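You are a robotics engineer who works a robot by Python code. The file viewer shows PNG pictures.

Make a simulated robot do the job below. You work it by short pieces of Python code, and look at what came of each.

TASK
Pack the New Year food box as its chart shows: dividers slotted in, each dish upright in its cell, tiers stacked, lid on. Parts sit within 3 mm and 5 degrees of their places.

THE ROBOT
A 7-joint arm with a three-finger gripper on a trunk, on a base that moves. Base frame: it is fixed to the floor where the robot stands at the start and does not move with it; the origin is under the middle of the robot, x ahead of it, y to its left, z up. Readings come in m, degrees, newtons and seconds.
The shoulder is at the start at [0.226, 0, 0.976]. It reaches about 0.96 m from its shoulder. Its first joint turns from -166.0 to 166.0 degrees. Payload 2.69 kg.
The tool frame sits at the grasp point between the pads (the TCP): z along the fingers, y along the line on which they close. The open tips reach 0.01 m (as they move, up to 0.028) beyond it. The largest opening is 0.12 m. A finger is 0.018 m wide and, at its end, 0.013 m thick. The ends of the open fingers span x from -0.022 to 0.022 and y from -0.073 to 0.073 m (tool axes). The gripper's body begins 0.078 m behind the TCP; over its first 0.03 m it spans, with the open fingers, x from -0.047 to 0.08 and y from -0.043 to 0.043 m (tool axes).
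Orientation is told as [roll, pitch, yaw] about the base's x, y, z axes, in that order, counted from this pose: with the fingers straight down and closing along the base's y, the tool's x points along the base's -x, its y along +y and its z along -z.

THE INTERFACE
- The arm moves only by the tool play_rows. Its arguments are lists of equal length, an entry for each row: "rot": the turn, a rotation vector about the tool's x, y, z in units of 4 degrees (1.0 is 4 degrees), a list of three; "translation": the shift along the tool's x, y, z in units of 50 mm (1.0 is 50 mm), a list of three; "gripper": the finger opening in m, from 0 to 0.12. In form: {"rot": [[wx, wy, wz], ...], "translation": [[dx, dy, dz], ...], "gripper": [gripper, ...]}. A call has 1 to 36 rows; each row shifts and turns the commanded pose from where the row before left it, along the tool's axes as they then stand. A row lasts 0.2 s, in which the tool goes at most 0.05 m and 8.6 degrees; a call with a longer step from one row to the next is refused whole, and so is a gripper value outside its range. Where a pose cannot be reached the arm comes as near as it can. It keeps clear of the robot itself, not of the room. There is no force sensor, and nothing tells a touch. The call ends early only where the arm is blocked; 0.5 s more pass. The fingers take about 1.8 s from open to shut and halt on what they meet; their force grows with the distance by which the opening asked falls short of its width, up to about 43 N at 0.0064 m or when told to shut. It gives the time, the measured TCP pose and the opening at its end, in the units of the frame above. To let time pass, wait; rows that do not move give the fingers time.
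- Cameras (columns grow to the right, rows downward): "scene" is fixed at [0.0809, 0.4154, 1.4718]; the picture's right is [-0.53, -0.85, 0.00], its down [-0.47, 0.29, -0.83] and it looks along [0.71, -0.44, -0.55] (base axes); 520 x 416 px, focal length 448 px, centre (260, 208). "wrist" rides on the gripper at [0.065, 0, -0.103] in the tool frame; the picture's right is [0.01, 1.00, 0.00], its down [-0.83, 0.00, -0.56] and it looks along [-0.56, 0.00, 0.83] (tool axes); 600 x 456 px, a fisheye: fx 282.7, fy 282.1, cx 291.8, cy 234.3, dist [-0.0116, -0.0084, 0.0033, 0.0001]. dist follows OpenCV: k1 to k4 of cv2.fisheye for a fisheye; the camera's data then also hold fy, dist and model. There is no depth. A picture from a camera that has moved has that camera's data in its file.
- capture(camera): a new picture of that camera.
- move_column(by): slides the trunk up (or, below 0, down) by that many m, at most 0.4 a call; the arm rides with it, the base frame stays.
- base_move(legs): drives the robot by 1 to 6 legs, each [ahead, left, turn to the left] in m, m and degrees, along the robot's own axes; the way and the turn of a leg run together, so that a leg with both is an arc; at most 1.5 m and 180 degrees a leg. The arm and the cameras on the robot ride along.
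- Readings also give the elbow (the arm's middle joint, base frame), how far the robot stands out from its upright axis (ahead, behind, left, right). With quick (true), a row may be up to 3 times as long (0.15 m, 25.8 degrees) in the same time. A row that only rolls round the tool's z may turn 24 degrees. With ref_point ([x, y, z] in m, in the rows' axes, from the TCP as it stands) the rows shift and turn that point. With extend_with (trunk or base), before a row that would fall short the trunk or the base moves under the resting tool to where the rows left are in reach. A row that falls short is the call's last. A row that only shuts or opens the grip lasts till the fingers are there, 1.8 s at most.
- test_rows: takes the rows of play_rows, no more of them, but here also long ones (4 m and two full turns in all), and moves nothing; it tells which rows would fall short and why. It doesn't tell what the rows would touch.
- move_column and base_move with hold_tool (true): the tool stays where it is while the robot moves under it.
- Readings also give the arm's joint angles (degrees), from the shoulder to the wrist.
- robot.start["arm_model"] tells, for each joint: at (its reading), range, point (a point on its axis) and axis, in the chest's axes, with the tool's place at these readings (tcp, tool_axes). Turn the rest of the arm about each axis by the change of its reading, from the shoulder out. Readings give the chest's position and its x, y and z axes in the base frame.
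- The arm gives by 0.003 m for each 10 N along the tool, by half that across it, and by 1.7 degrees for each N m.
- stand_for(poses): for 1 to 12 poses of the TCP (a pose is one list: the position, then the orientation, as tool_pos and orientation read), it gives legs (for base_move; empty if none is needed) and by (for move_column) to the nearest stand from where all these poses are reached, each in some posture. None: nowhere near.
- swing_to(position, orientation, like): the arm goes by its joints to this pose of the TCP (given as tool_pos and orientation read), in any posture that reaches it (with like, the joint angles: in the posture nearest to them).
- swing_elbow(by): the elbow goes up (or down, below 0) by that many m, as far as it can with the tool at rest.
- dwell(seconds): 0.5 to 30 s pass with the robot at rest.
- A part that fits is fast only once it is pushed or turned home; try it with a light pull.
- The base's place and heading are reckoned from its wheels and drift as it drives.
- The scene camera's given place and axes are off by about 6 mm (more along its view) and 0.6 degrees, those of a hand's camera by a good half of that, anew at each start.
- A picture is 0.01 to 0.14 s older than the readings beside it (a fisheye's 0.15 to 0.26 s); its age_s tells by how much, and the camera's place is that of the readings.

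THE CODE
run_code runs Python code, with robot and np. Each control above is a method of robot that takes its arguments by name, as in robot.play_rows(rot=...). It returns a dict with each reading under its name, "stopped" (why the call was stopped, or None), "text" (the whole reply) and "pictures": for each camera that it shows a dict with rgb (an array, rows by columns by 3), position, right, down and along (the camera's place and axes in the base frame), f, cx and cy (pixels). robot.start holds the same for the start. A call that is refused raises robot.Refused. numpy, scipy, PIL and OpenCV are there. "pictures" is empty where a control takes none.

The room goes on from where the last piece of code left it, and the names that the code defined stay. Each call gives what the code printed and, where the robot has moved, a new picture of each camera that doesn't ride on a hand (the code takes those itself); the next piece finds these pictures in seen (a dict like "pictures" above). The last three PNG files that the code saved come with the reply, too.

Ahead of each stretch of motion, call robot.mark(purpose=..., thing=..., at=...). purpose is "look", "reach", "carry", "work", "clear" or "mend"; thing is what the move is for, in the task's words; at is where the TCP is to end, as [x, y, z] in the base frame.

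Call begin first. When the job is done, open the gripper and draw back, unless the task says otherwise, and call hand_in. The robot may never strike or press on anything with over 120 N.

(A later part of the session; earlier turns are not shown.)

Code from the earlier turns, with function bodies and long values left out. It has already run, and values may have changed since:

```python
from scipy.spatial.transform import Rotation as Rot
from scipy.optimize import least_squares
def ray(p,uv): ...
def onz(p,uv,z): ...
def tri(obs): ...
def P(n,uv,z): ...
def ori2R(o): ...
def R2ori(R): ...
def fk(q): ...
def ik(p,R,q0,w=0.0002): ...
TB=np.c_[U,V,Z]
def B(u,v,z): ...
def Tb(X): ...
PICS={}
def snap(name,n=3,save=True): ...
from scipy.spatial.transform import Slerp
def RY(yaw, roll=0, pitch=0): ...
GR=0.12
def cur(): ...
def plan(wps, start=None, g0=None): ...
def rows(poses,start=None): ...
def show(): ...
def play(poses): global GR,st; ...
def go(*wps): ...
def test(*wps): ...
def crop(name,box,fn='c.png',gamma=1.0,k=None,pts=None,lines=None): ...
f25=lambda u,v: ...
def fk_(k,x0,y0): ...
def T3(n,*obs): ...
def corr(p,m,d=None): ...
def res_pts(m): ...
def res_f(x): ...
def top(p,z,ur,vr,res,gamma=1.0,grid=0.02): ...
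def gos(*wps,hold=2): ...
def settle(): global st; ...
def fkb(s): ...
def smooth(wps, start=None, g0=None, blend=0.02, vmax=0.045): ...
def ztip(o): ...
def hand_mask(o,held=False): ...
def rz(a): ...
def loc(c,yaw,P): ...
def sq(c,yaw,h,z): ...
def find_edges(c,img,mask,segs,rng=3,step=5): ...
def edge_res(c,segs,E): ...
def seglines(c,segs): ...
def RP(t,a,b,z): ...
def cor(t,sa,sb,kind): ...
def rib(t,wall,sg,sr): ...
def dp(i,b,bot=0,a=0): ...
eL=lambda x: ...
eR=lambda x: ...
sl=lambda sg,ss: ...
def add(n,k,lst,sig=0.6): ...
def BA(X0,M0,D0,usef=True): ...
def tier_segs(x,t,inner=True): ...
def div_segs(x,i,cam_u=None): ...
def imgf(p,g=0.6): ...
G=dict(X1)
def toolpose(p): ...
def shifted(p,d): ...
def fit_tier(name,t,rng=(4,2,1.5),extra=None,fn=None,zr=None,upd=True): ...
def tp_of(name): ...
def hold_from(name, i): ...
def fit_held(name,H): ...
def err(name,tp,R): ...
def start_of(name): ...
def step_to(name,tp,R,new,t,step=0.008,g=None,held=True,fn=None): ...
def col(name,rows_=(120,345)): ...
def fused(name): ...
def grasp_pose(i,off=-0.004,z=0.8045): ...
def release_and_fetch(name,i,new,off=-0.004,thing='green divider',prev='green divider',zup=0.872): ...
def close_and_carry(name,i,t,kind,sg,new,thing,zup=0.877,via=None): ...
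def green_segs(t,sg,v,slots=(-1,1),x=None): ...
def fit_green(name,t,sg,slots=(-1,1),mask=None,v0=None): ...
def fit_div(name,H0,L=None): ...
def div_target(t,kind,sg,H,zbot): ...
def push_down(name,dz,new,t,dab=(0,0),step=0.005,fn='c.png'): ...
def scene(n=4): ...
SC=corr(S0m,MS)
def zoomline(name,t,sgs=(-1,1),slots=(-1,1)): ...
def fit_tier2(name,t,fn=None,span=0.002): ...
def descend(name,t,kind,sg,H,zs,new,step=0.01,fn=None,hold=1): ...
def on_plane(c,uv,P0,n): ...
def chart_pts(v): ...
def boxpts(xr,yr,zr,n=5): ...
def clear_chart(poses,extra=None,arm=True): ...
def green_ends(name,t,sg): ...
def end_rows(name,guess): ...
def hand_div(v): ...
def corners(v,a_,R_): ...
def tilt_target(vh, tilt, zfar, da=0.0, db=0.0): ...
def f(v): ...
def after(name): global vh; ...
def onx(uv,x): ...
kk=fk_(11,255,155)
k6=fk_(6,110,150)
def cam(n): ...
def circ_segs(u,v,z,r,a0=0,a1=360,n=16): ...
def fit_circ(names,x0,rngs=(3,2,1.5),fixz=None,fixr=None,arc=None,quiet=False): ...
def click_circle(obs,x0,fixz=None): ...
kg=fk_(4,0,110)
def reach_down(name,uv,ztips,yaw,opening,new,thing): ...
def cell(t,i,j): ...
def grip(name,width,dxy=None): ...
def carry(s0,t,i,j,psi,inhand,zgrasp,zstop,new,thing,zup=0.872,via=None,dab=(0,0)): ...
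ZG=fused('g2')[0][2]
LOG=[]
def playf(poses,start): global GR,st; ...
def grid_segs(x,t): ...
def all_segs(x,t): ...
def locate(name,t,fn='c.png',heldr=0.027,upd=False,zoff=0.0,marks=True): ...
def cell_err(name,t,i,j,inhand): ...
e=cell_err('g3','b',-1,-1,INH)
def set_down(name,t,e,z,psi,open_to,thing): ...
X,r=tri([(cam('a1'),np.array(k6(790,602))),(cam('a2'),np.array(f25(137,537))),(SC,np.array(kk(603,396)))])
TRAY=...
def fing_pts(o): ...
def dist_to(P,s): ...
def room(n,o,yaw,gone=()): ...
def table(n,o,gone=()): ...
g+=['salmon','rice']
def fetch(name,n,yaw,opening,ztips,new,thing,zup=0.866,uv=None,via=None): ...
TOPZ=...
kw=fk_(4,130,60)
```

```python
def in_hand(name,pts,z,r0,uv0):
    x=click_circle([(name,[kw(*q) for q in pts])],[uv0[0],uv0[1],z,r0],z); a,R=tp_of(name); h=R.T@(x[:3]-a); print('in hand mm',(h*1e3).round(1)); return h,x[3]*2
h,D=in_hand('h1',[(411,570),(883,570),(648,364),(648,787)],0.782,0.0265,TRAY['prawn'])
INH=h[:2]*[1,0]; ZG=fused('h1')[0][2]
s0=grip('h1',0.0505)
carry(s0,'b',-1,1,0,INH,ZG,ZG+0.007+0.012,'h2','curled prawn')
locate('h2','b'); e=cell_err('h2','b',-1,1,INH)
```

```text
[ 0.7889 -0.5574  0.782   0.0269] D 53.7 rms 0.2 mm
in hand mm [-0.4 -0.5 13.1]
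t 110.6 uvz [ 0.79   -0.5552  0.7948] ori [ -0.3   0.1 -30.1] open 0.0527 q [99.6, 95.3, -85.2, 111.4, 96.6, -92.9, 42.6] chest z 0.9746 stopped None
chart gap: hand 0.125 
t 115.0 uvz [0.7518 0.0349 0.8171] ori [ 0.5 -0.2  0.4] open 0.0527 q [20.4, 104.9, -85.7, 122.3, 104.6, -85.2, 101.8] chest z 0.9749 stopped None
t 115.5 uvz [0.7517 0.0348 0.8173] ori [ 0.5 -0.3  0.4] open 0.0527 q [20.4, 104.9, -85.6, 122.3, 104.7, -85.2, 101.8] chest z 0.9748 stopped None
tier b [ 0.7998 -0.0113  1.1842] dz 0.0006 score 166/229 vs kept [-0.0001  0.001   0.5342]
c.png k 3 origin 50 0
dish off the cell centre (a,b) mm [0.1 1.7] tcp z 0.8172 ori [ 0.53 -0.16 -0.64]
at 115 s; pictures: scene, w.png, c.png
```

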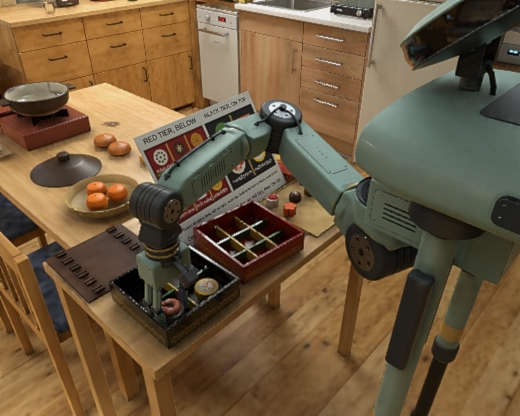

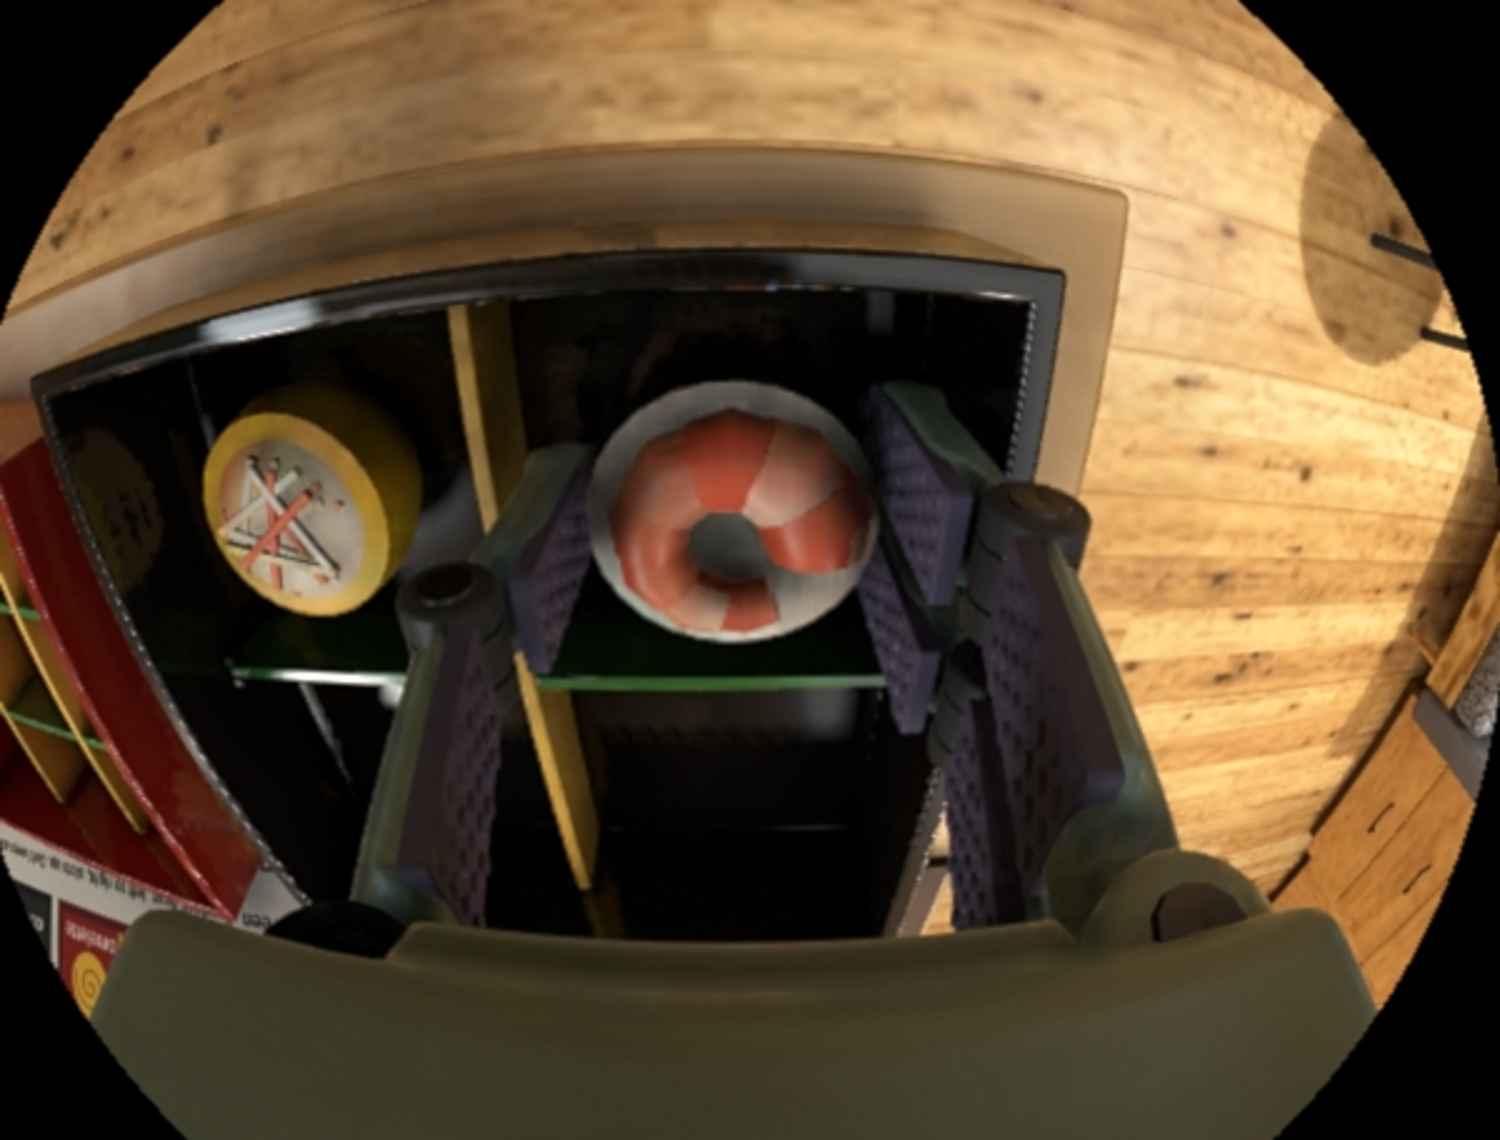

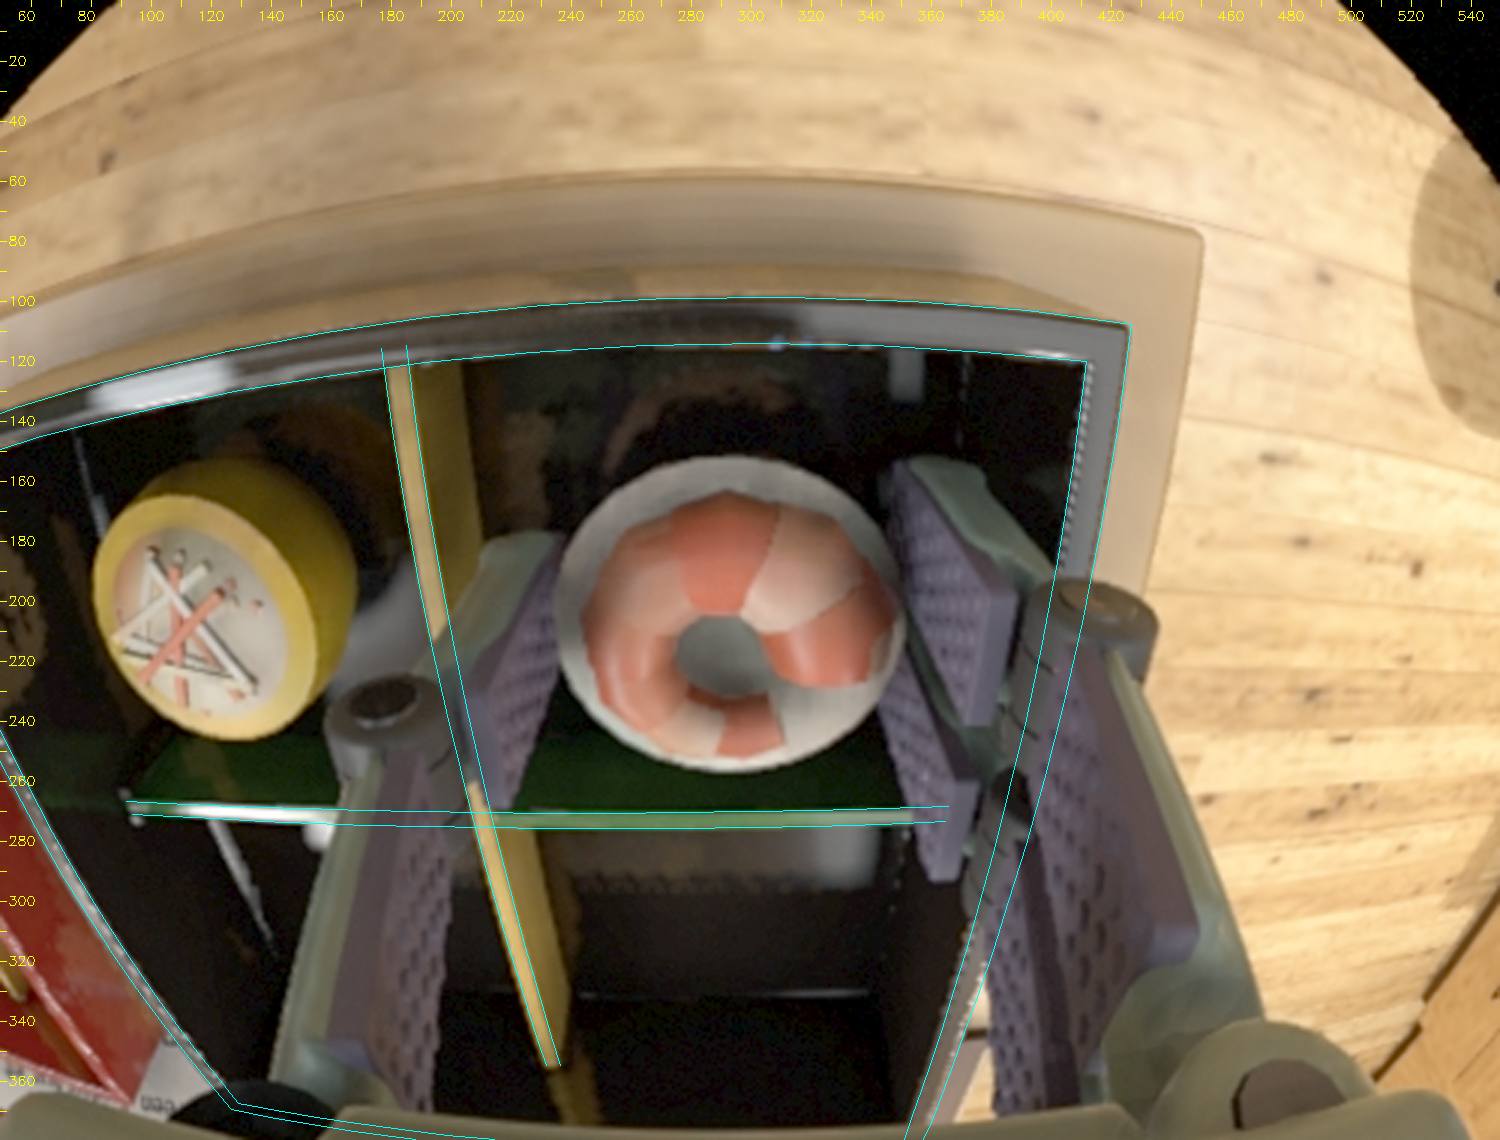

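```python
G['bu'],G['bv'],G['by']=0.7998,-0.0118,1.1
sr=set_down('h2','b',e,ZG+0.0068,0,0.0575,'curled prawn'); snap('h3',n=1,save=False); del TRAY['prawn']
def box_lines(name,s,z):
    K=loc(s[:2],s[4],[[-s[2],-s[3],z],[-s[2],s[3],z],[s[2],s[3],z],[s[2],-s[3],z]]); return seglines(cam(name),[(K[i],K[(i+1)%4]) for i in range(4)])
fetch('h3','salmon',81.3,0.048,0.7735,'i1','grilled salmon')
crop('i1',(130,60,460,380),'w.png',0.8,k=4,lines=box_lines('i1',TRAY['salmon'],0.7915))
```

```text
t 116.3 uvz [0.7505 0.033  0.8011] ori [-0.2 -0.1  1.4] open 0.0527 q [20.1, 104.6, -87.9, 122.7, 103.4, -84.1, 101.0] chest z 0.9746 stopped None
t 116.9 uvz [0.751  0.0324 0.8001] ori [-0.2 -0.1  1.4] open 0.0572 q [20.1, 104.5, -88.0, 122.7, 103.2, -84.1, 101.1] chest z 0.9746 stopped None
chart gap: hand 0.148 
t 121.5 uvz [ 0.7523 -0.6458  0.7992] ori [ 0.1 -0.2 81. ] open 0.0478 q [105.4, 94.0, -84.2, 102.1, 95.2, -95.0, -83.6] chest z 0.9723 stopped None
t 122.0 uvz [ 0.7523 -0.6456  0.7997] ori [ 0.1 -0.2 81. ] open 0.0478 q [105.4, 94.0, -84.1, 102.1, 95.3, -95.0, -83.6] chest z 0.9723 stopped None
w.png k 4 origin 130 60
w.png k 4 origin 130 60
at 122 s; pictures: scene, w.png
```

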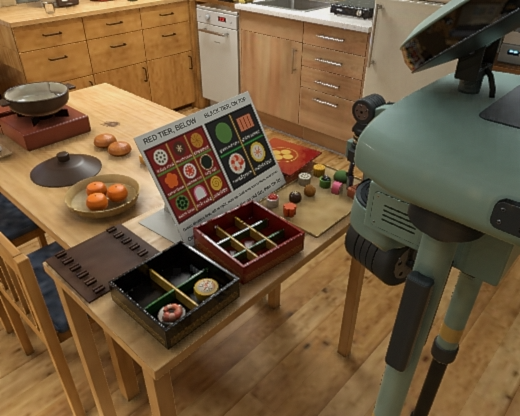

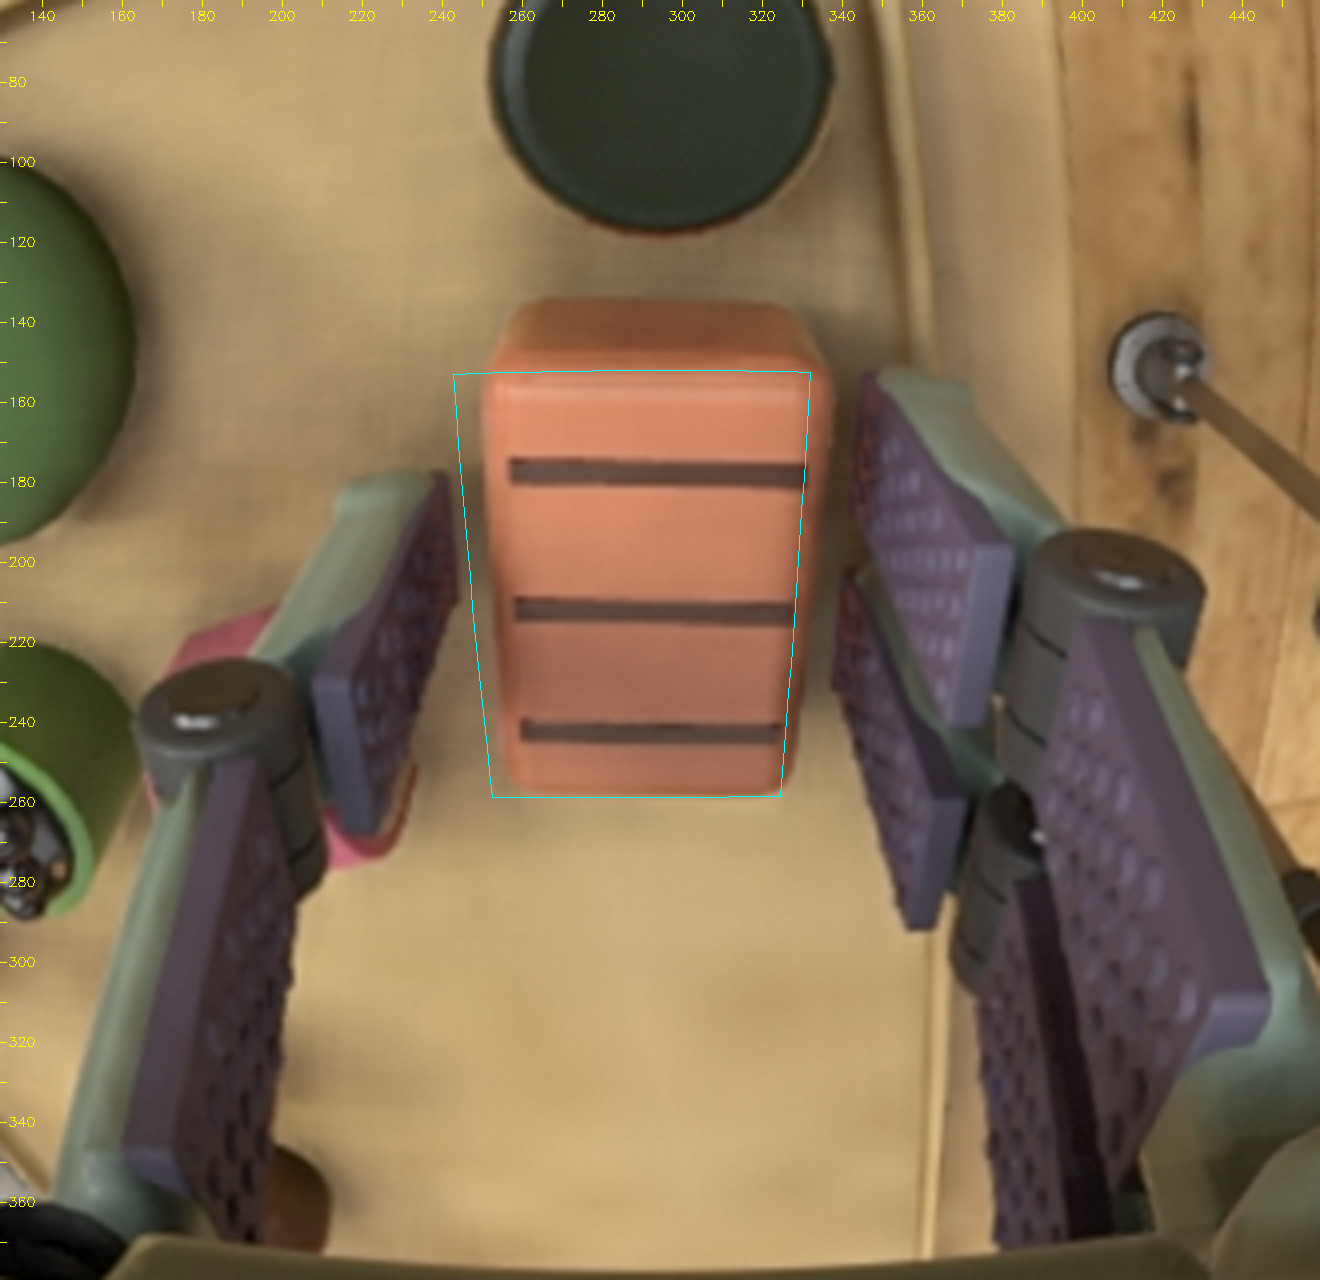

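```python
def tool_xy(name,pts,z):
    a,R=tp_of(name); return ((Tb(onz(cam(name),[kw(*q) for q in pts],z))-a)@R)
Q=tool_xy('i1',[(493,610),(820,612),(657,610),(657,374),(657,795)],0.790); print((Q*1e3).round(1))
print('kelp',Tb(onz(cam('i1'),[kw(490,72),kw(835,72),kw(662,236)],0.796)))
INH=np.array([(Q[3,0]+Q[4,0])/2,0]); W=Q[1,1]-Q[0,1]; ZG=fused('i1')[0][2]
s0=grip('i1',W-0.0028)
carry(s0,'b',1,-1,90,INH,ZG,ZG+0.007+0.012,'i2','grilled salmon')
locate('i2','b'); e=cell_err('i2','b',1,-1,INH)
```

```text
[[ -0.4 -17.5  10.1]
 [ -0.6  18.6  10.1]
 [ -0.5   0.6  10.1]
 [ 26.6   0.5  10.1]
 [-26.4   0.7  10.1]]
kelp [[ 0.7577 -0.7036  0.796 ]
 [ 0.7282 -0.6991  0.796 ]
 [ 0.7454 -0.6859  0.796 ]]
t 122.6 uvz [ 0.7531 -0.6447  0.7998] ori [ 0.1 -0.2 81. ] open 0.0353 q [105.4, 94.0, -84.1, 102.1, 95.3, -95.0, -83.6] chest z 0.9723 stopped None
chart gap: hand 0.068 
t 126.9 uvz [ 0.848  -0.0567  0.8167] ori [-0.1 -0.1 91. ] open 0.0353 q [35.0, 103.7, -86.4, 116.5, 103.8, -87.0, -9.1] chest z 0.9752 stopped None
t 127.4 uvz [ 0.8482 -0.057   0.8164] ori [-0.1 -0.1 91. ] open 0.0353 q [35.0, 103.7, -86.4, 116.5, 103.7, -87.0, -9.1] chest z 0.9752 stopped None
tier b [ 0.7998 -0.0116  0.6306] dz 0.0004 score 146/200 vs kept [ 0.      0.0002 -0.4694]
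c.png k 3 origin 50 0
dish off the cell centre (a,b) mm [0.8 1. ] tcp z 0.8178 ori [-0.04 -0.13 90.31]
at 127 s; pictures: scene, w.png, c.png
```

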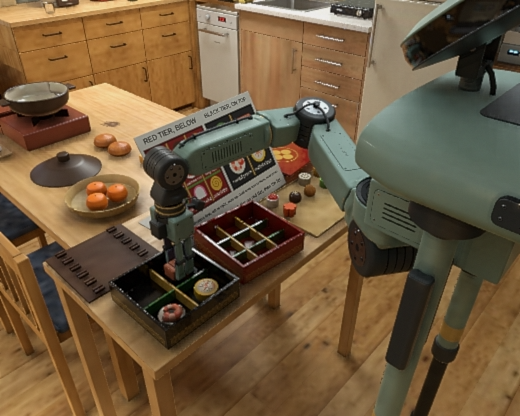

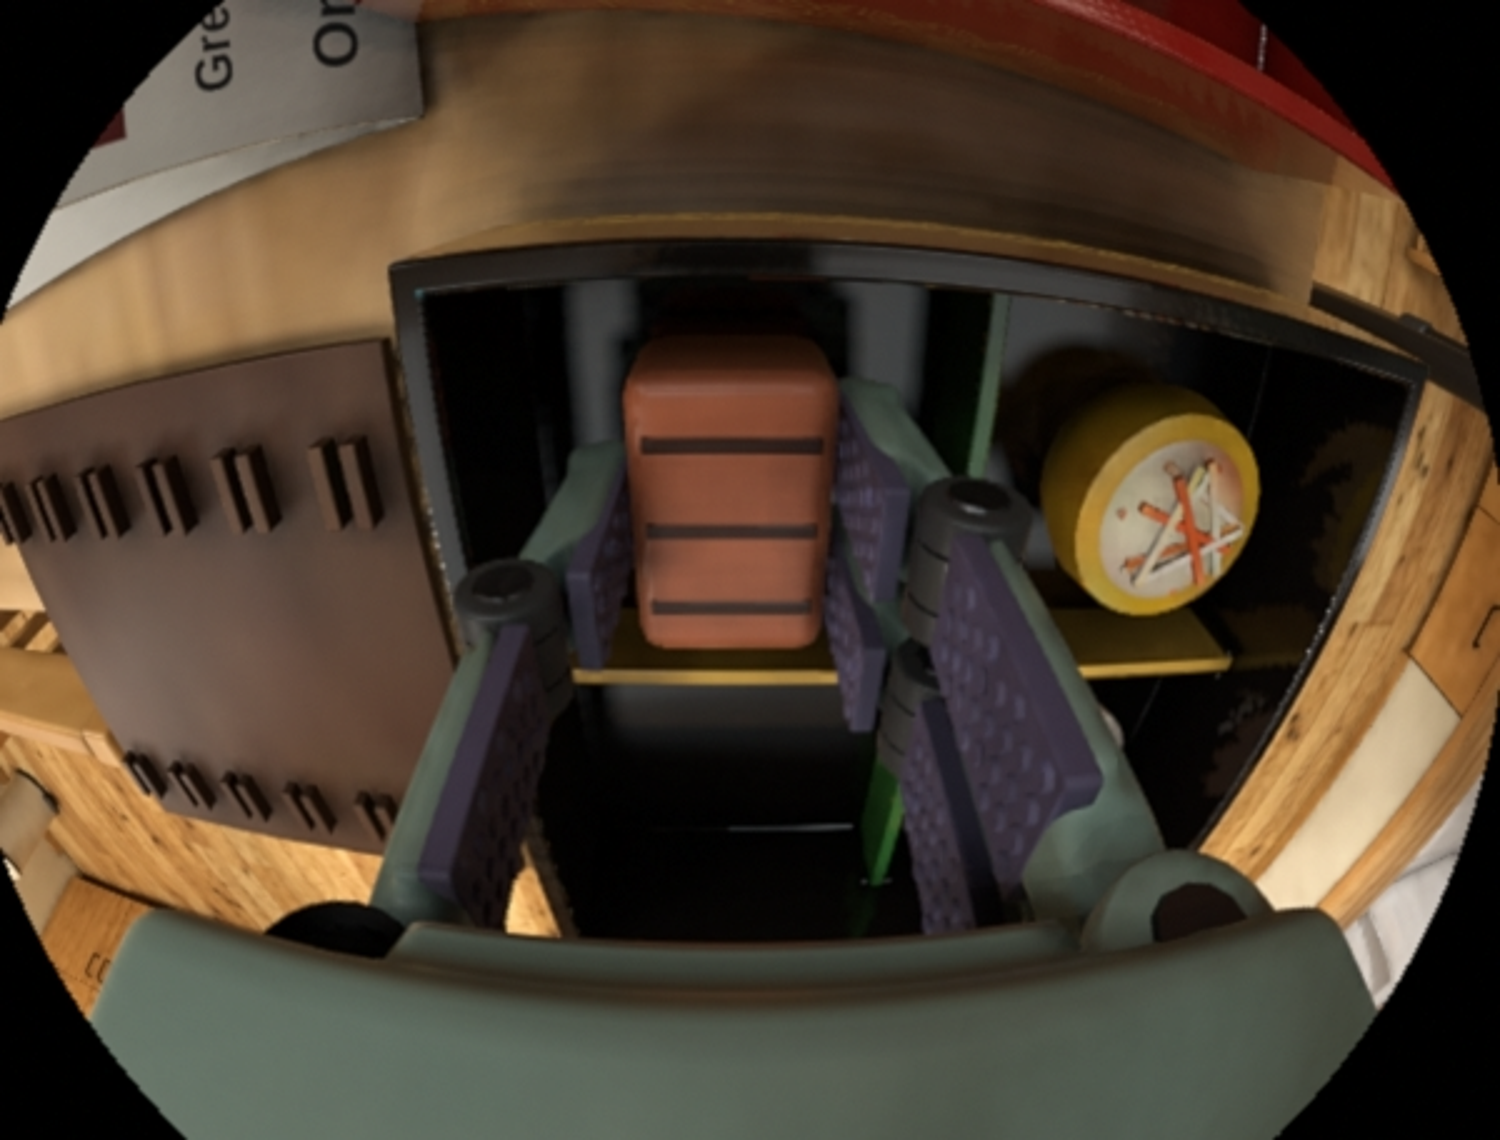

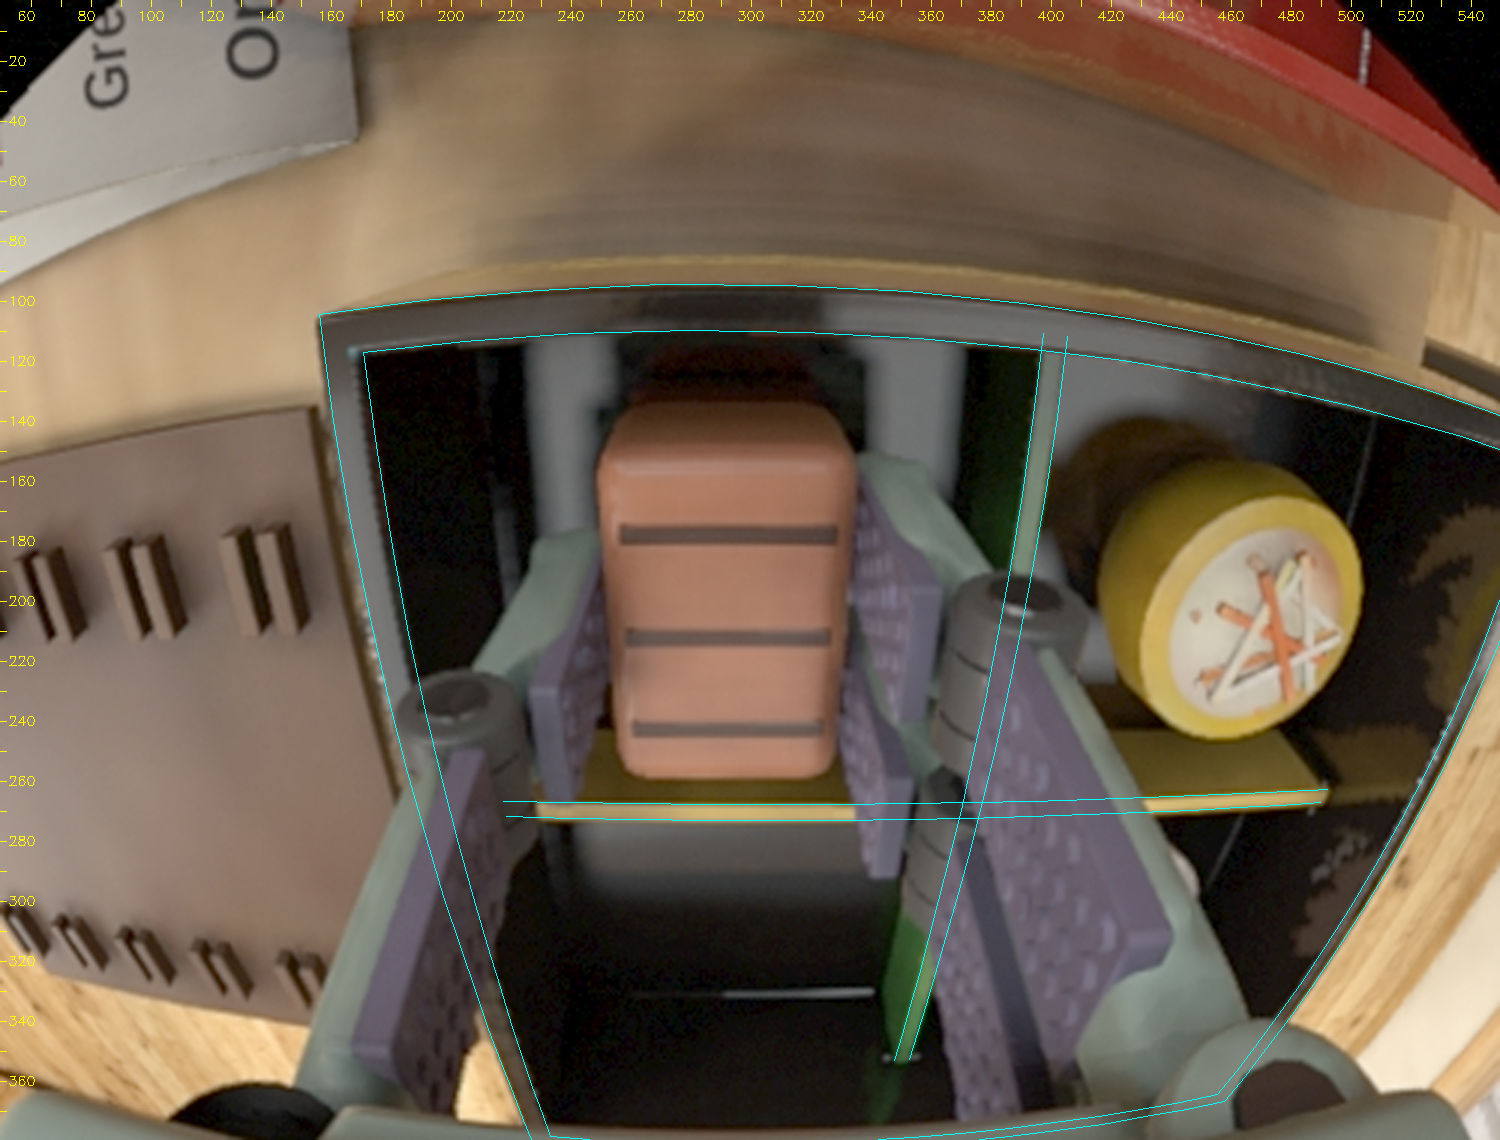

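```python
G['bu'],G['bv'],G['by']=0.7998,-0.0117,0.75
sr=set_down('i2','b',e,ZG+0.0068,90,0.046,'grilled salmon'); snap('i3',n=1,save=False); del TRAY['salmon']
TRAY['kelp']=(0.7425,-0.700,0.015)
def fit_blob(obs,x0):
    def f(x):
        out=[]
        for c,uv in obs:
            s=np.array([1,1,x[3]/x[4]]); o=(Tb(c['position'])-x[:3])*s; d=Tb(ray(c,uv))*s; d/=np.linalg.norm(d,axis=1)[:,None]
            out.append((np.linalg.norm(np.cross(d,o),axis=1)-x[3])/0.0005)
        return np.r_[np.concatenate(out),(x[2]-x0[2])/0.004,(x[4]-x0[4])/0.004]
    r=least_squares(f,x0,x_scale=1e-3,loss='soft_l1'); print(r.x.round(4),'D %.1f'%(r.x[3]*2e3),'rms %.1f mm'%(np.sqrt(np.mean(r.fun**2))*.5)); return r.x
xr=fit_blob([(cam('g1'),[kg(*q) for q in [(245,473),(178,560),(280,672),(345,615),(205,630),(300,495)]]),(cam('g2'),[f25(*q) for q in [(70,638),(37,692),(110,771),(148,740),(55,745)]]),(cam('i1'),[kw(*q) for q in [(136,345),(5,165),(90,215),(90,480),(5,543)]]),(cam('a1'),[k6(*q) for q in [(374,530),(290,623),(348,595)]]),(SC,[kk(*q) for q in [(868,235),(1052,240),(960,166),(965,310)]])],[0.8404,-0.693,0.775,0.026,0.016])
TRAY['rice']=(xr[0],xr[1],xr[3]); table('rice',0.066)
```

```text
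t 128.1 uvz [ 0.8465 -0.0594  0.8073] ori [-0.1 -0.1 91. ] open 0.0353 q [35.2, 102.8, -87.5, 117.1, 102.4, -86.3, -8.8] chest z 0.9752 stopped None
t 128.7 uvz [ 0.8465 -0.0594  0.8074] ori [-0.2 -0.1 91. ] open 0.0459 q [35.2, 102.8, -87.5, 117.2, 102.4, -86.3, -8.8] chest z 0.9752 stopped None
[ 0.8359 -0.6887  0.7768  0.0262  0.0197] D 52.4 rms 1.0 mm
rice -90:10 -75:13 -60:8 -45:-1 -30:1 -15:2 0:-0 15:-1 30:2 45:-1 60:2 75:11 90:13 105:13 120:12 135:10 150:3 165:4 180:3 195:3 210:3 225:6
at 129 s; pictures: scene
```

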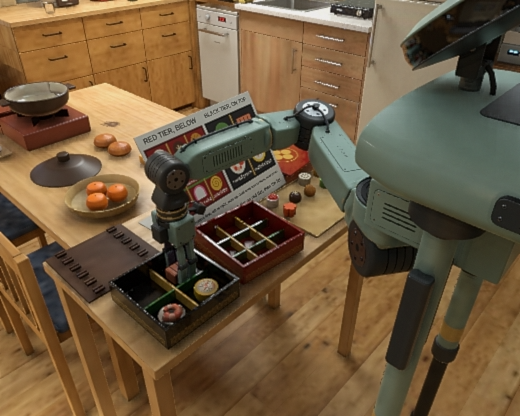

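```python
TOPZ['rice']=0.7768
fetch('i3','rice',92,0.068,0.806,'j1','green rice cake',uv=(0.837,-0.690))
```

```text
chart gap: hand 0.063 
t 133.1 uvz [ 0.8338 -0.6901  0.8303] ori [ 0.3  0.2 91.8] open 0.0683 q [90.5, 95.3, -82.9, 80.3, 94.0, -98.1, -101.1] chest z 0.9767 stopped None
t 133.6 uvz [ 0.8338 -0.6899  0.8303] ori [ 0.3  0.2 91.8] open 0.0683 q [90.5, 95.3, -82.9, 80.3, 94.0, -98.1, -101.0] chest z 0.9767 stopped None
w.png k 4 origin 130 60
at 134 s; pictures: scene, w.png
```

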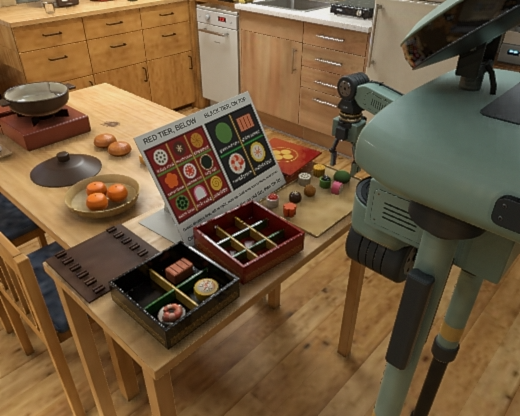

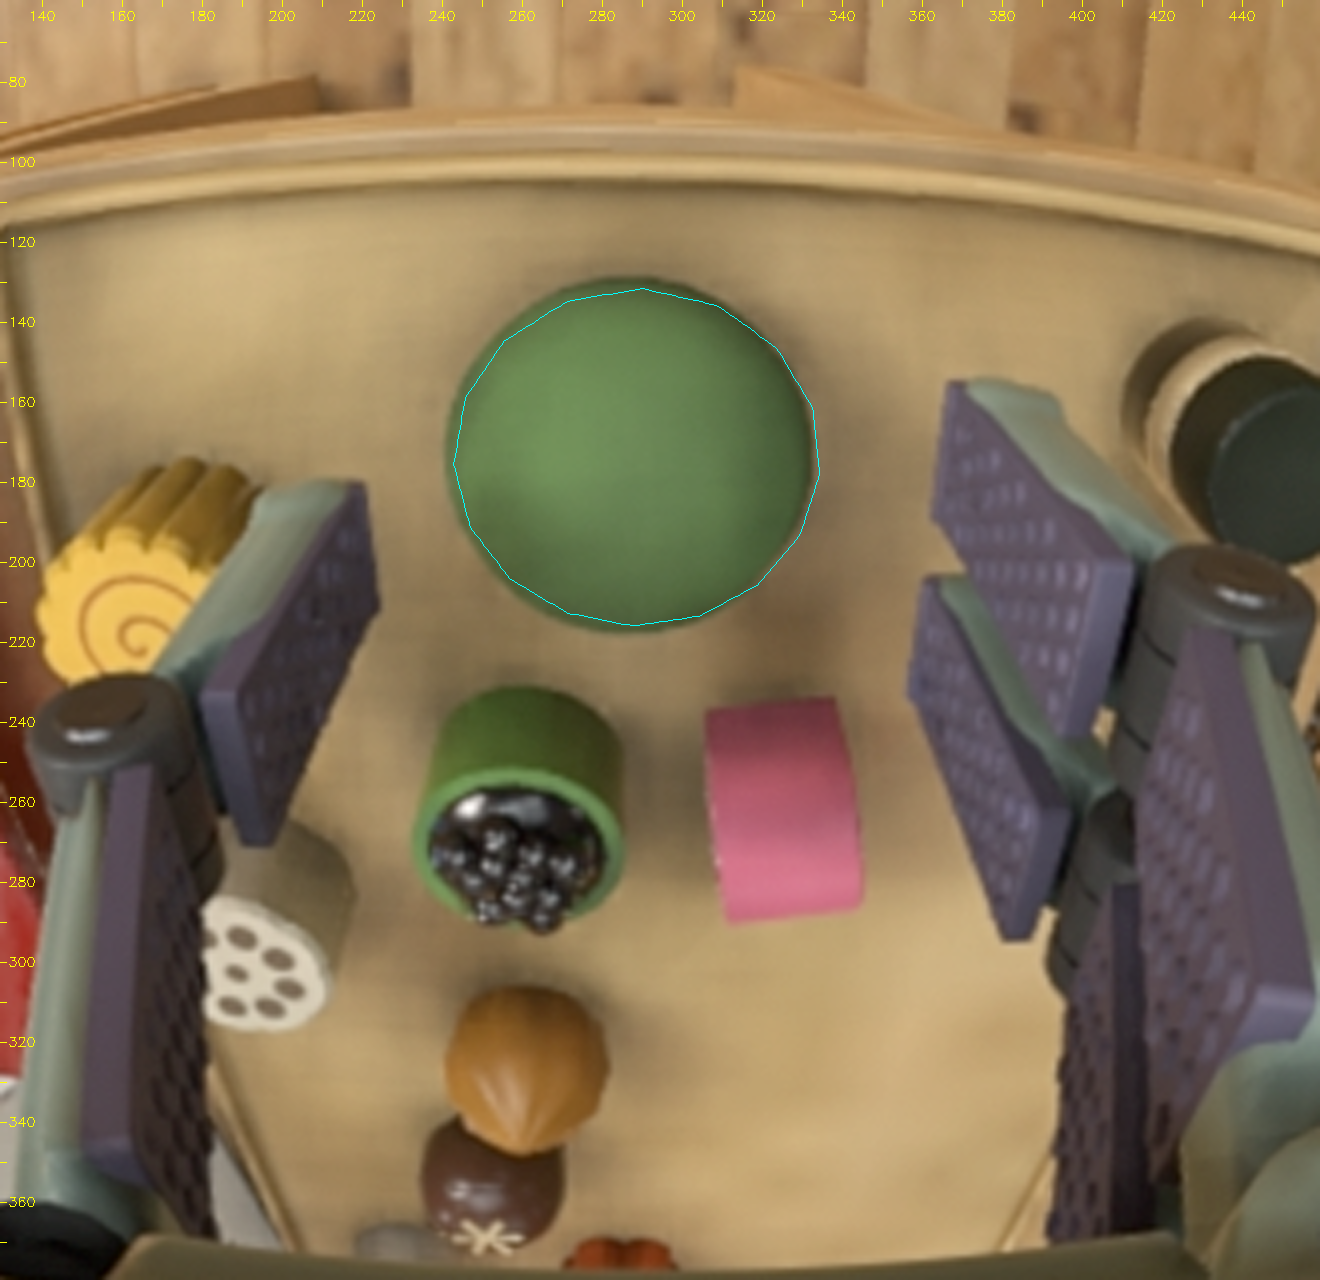

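```python
oj=(cam('j1'),[kw(*q) for q in [(445,458),(813,458),(630,276),(630,633),(497,330),(762,330),(500,585),(758,585)]])
xr=fit_blob([oj,(cam('g1'),[kg(*q) for q in [(245,473),(178,560),(280,672),(345,615)]]),(cam('g2'),[f25(*q) for q in [(70,638),(37,692),(110,771)]]),(cam('i1'),[kw(*q) for q in [(136,345),(5,165),(90,215),(90,480),(5,543)]]),(SC,[kk(*q) for q in [(868,235),(1052,240),(960,166),(965,310)]])],xr)
x1=fit_blob([oj],xr)
reach_down('j1',x1[:2],0.7700,92,0.066,'j2','green rice cake')
crop('j2',(130,60,460,380),'w.png',0.8,k=4)
```

```text
[ 0.837  -0.6894  0.7763  0.0269  0.0185] D 53.8 rms 0.8 mm
[ 0.8371 -0.6898  0.7766  0.0266  0.0204] D 53.3 rms 0.2 mm
t 134.8 uvz [ 0.8367 -0.6915  0.7931] ori [-0.1 -0.3 91.7] open 0.0662 q [90.6, 92.8, -85.3, 80.7, 92.3, -95.1, -101.0] chest z 0.9752 stopped None
t 135.3 uvz [ 0.8367 -0.6915  0.7933] ori [-0.1 -0.3 91.7] open 0.0662 q [90.6, 92.8, -85.3, 80.7, 92.3, -95.1, -101.0] chest z 0.9752 stopped None
w.png k 4 origin 130 60
at 135 s; pictures: scene, w.png
```

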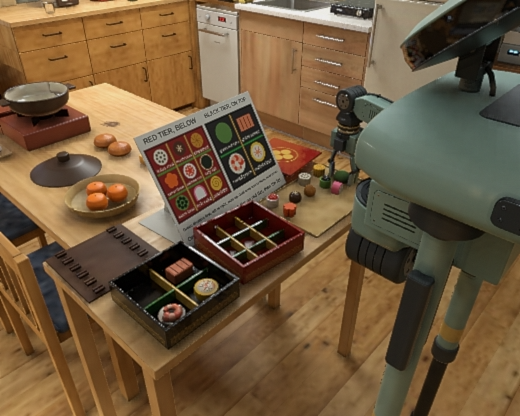

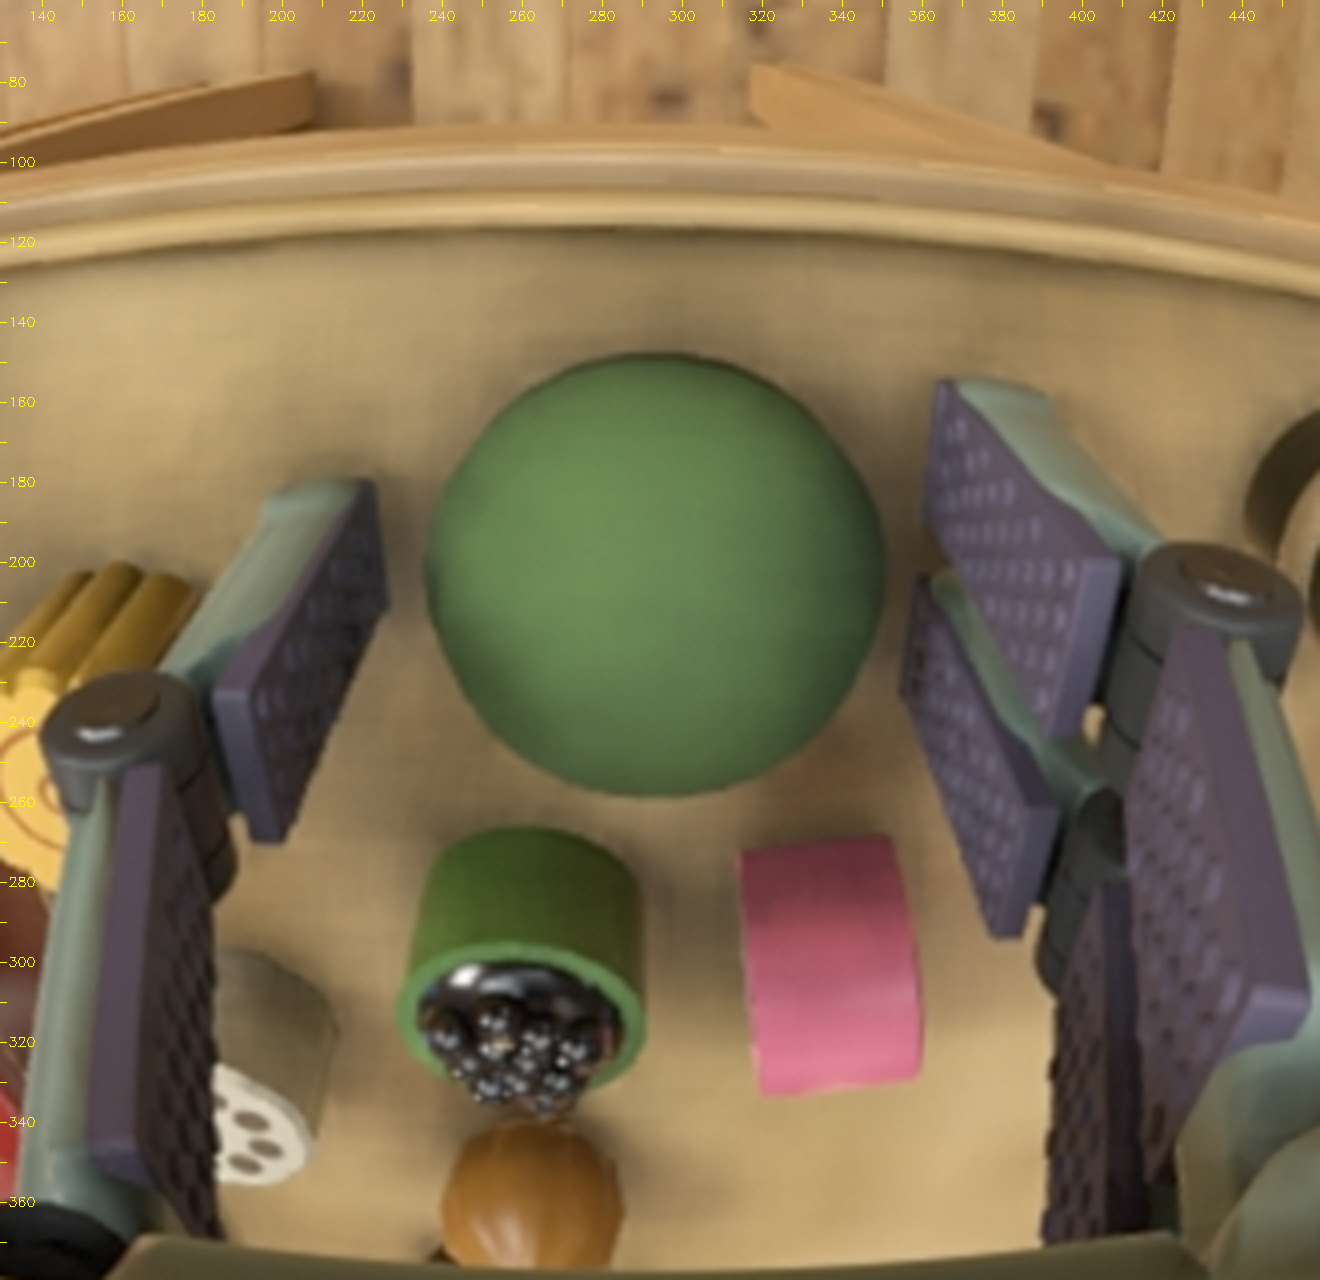

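```python
x2=fit_blob([(cam('j2'),[kw(*q) for q in [(426,575),(886,575),(656,351),(656,798),(490,415),(820,415),(497,735),(815,735)]])],x1)
a,R=tp_of('j2'); h=R.T@(x2[:3]-a); print(h*1e3)
INH=h[:2]*[1,0]; ZG=fused('j2')[0][2]
s0=grip('j2',0.0495)
carry(s0,'b',1,1,90,INH,ZG,ZG+0.007+0.012,'j3','green rice cake')
locate('j3','b',fn=None); e=cell_err('j3','b',1,1,INH)
```

```text
[ 0.8363 -0.6903  0.7771  0.0265  0.0227] D 52.9 rms 0.1 mm
[-0.2203  0.5074 17.1495]
t 136.1 uvz [ 0.8367 -0.6915  0.7936] ori [-0.1 -0.3 91.7] open 0.0499 q [90.6, 92.8, -85.2, 80.7, 92.4, -95.1, -101.0] chest z 0.9752 stopped None
chart gap: hand 0.068 
t 141.1 uvz [0.8414 0.0376 0.8078] ori [ 0.2  0.4 91.2] open 0.0495 q [19.3, 105.0, -91.0, 107.8, 104.1, -85.0, -3.2] chest z 0.9761 stopped None
t 141.6 uvz [0.8415 0.0376 0.808 ] ori [ 0.2  0.4 91.2] open 0.0495 q [19.3, 105.0, -91.0, 107.8, 104.1, -85.0, -3.2] chest z 0.9761 stopped None
tier b [ 0.7999 -0.0114  0.8072] dz 0.0002 score 212/274 vs kept [0.0001 0.0003 0.0572]
dish off the cell centre (a,b) mm [-3.9  1.5] tcp z 0.8069 ori [ 0.16  0.34 90.44]
at 142 s; pictures: scene, w.png
```

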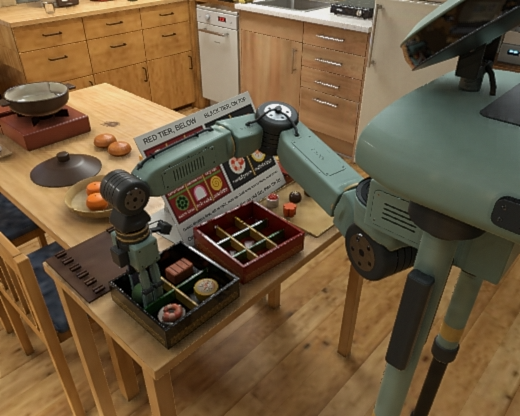

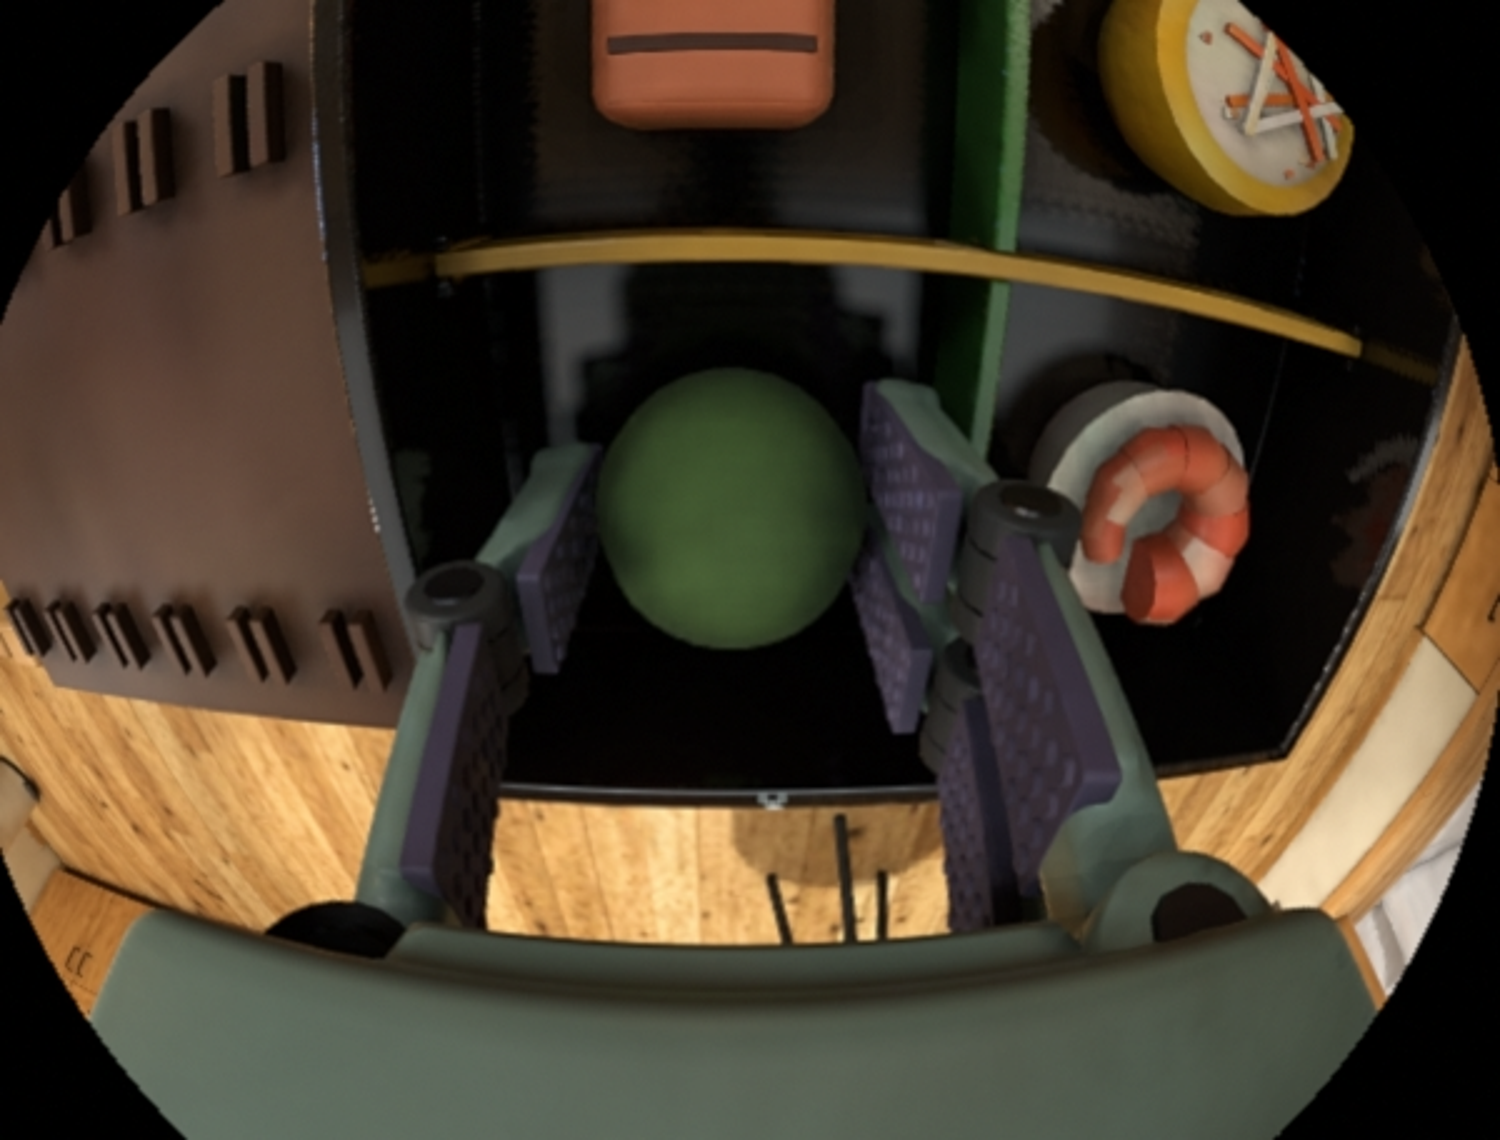

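```python
sr=set_down('j3','b',e,ZG+0.0073,90,0.056,'green rice cake'); snap('j4',n=2); del TRAY['rice']
def fitlog(LOG,verbose=True):
    def run(v):
        T=np.eye(4); T[:3,3]=LOG[0]['obs'][0][0]+v[:3]; T[:3,:3]=Rot.from_rotvec(v[3:]).as_matrix()@LOG[0]['obs'][0][1]; out=[]
        for i,l in enumerate(LOG):
            if i: T=T@l['T']
            p,R=l['obs'][0]; out.append(np.r_[Tb(p-T[:3,3])*1e3,np.degrees(Tb(Rot.from_matrix(R@T[:3,:3].T).as_rotvec()))])
        return np.array(out),T
    r=least_squares(lambda v:(run(v)[0]/[1,1,1,.25,.25,.25]).ravel(),np.zeros(6),x_scale=1e-3); o,T=run(r.x)
    if verbose: print(o.round(1))
    return T
fitlog(LOG);
```

```text
t 142.4 uvz [0.8472 0.0352 0.8014] ori [-0.2  0.2 90.8] open 0.0495 q [19.6, 104.4, -91.5, 107.8, 103.1, -84.3, -3.0] chest z 0.9761 stopped None
t 143.0 uvz [0.8472 0.0352 0.8013] ori [-0.2  0.1 90.8] open 0.056 q [19.6, 104.4, -91.5, 107.8, 103.1, -84.3, -3.0] chest z 0.9761 stopped None
[[ 0.4 -0.7 -2.3  0.3  0.1 -0. ]
 [ 0.3 -0.7 -2.3 -0.  -0.2 -0.1]
 [ 1.  -0.2  0.2 -0.4  0.1 -0.1]
 [ 0.9 -0.2  0.6 -0.4  0.1 -0.1]
 [ 0.1  0.1  0.8  0.2 -0.  -0.3]
 [-1.1 -0.   0.3  0.  -0.1  0.1]
 [-0.7 -0.6 -0.7  0.  -0.1  0.1]
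 [ 0.2 -0.1  0.3  0.2 -0.  -0.1]
 [ 1.   1.1  0.9  0.2 -0.  -0.1]
 [ 1.   1.5 -1.4  0.1 -0.1 -0.1]
 [ 0.2 -0.2  0.3  0.2 -0.1  0.2]
 [ 0.2 -0.2  0.4  0.2 -0.2  0.2]
 [-0.8  0.3 -0.3 -0.   0.2 -0. ]
 [-0.9 -1.1  0.2  0.5  0.  -0.4]
 [-0.9 -1.1  0.7  0.5  0.  -0.4]
 [-1.5  1.3  1.2  0.   0.3  0.1]
 [ 0.3  0.4  0.7 -0.1  0.1  0.2]
 [ 0.3  0.4  0.6 -0.   0.1  0.2]]
at 143 s; pictures: scene, w.png
```

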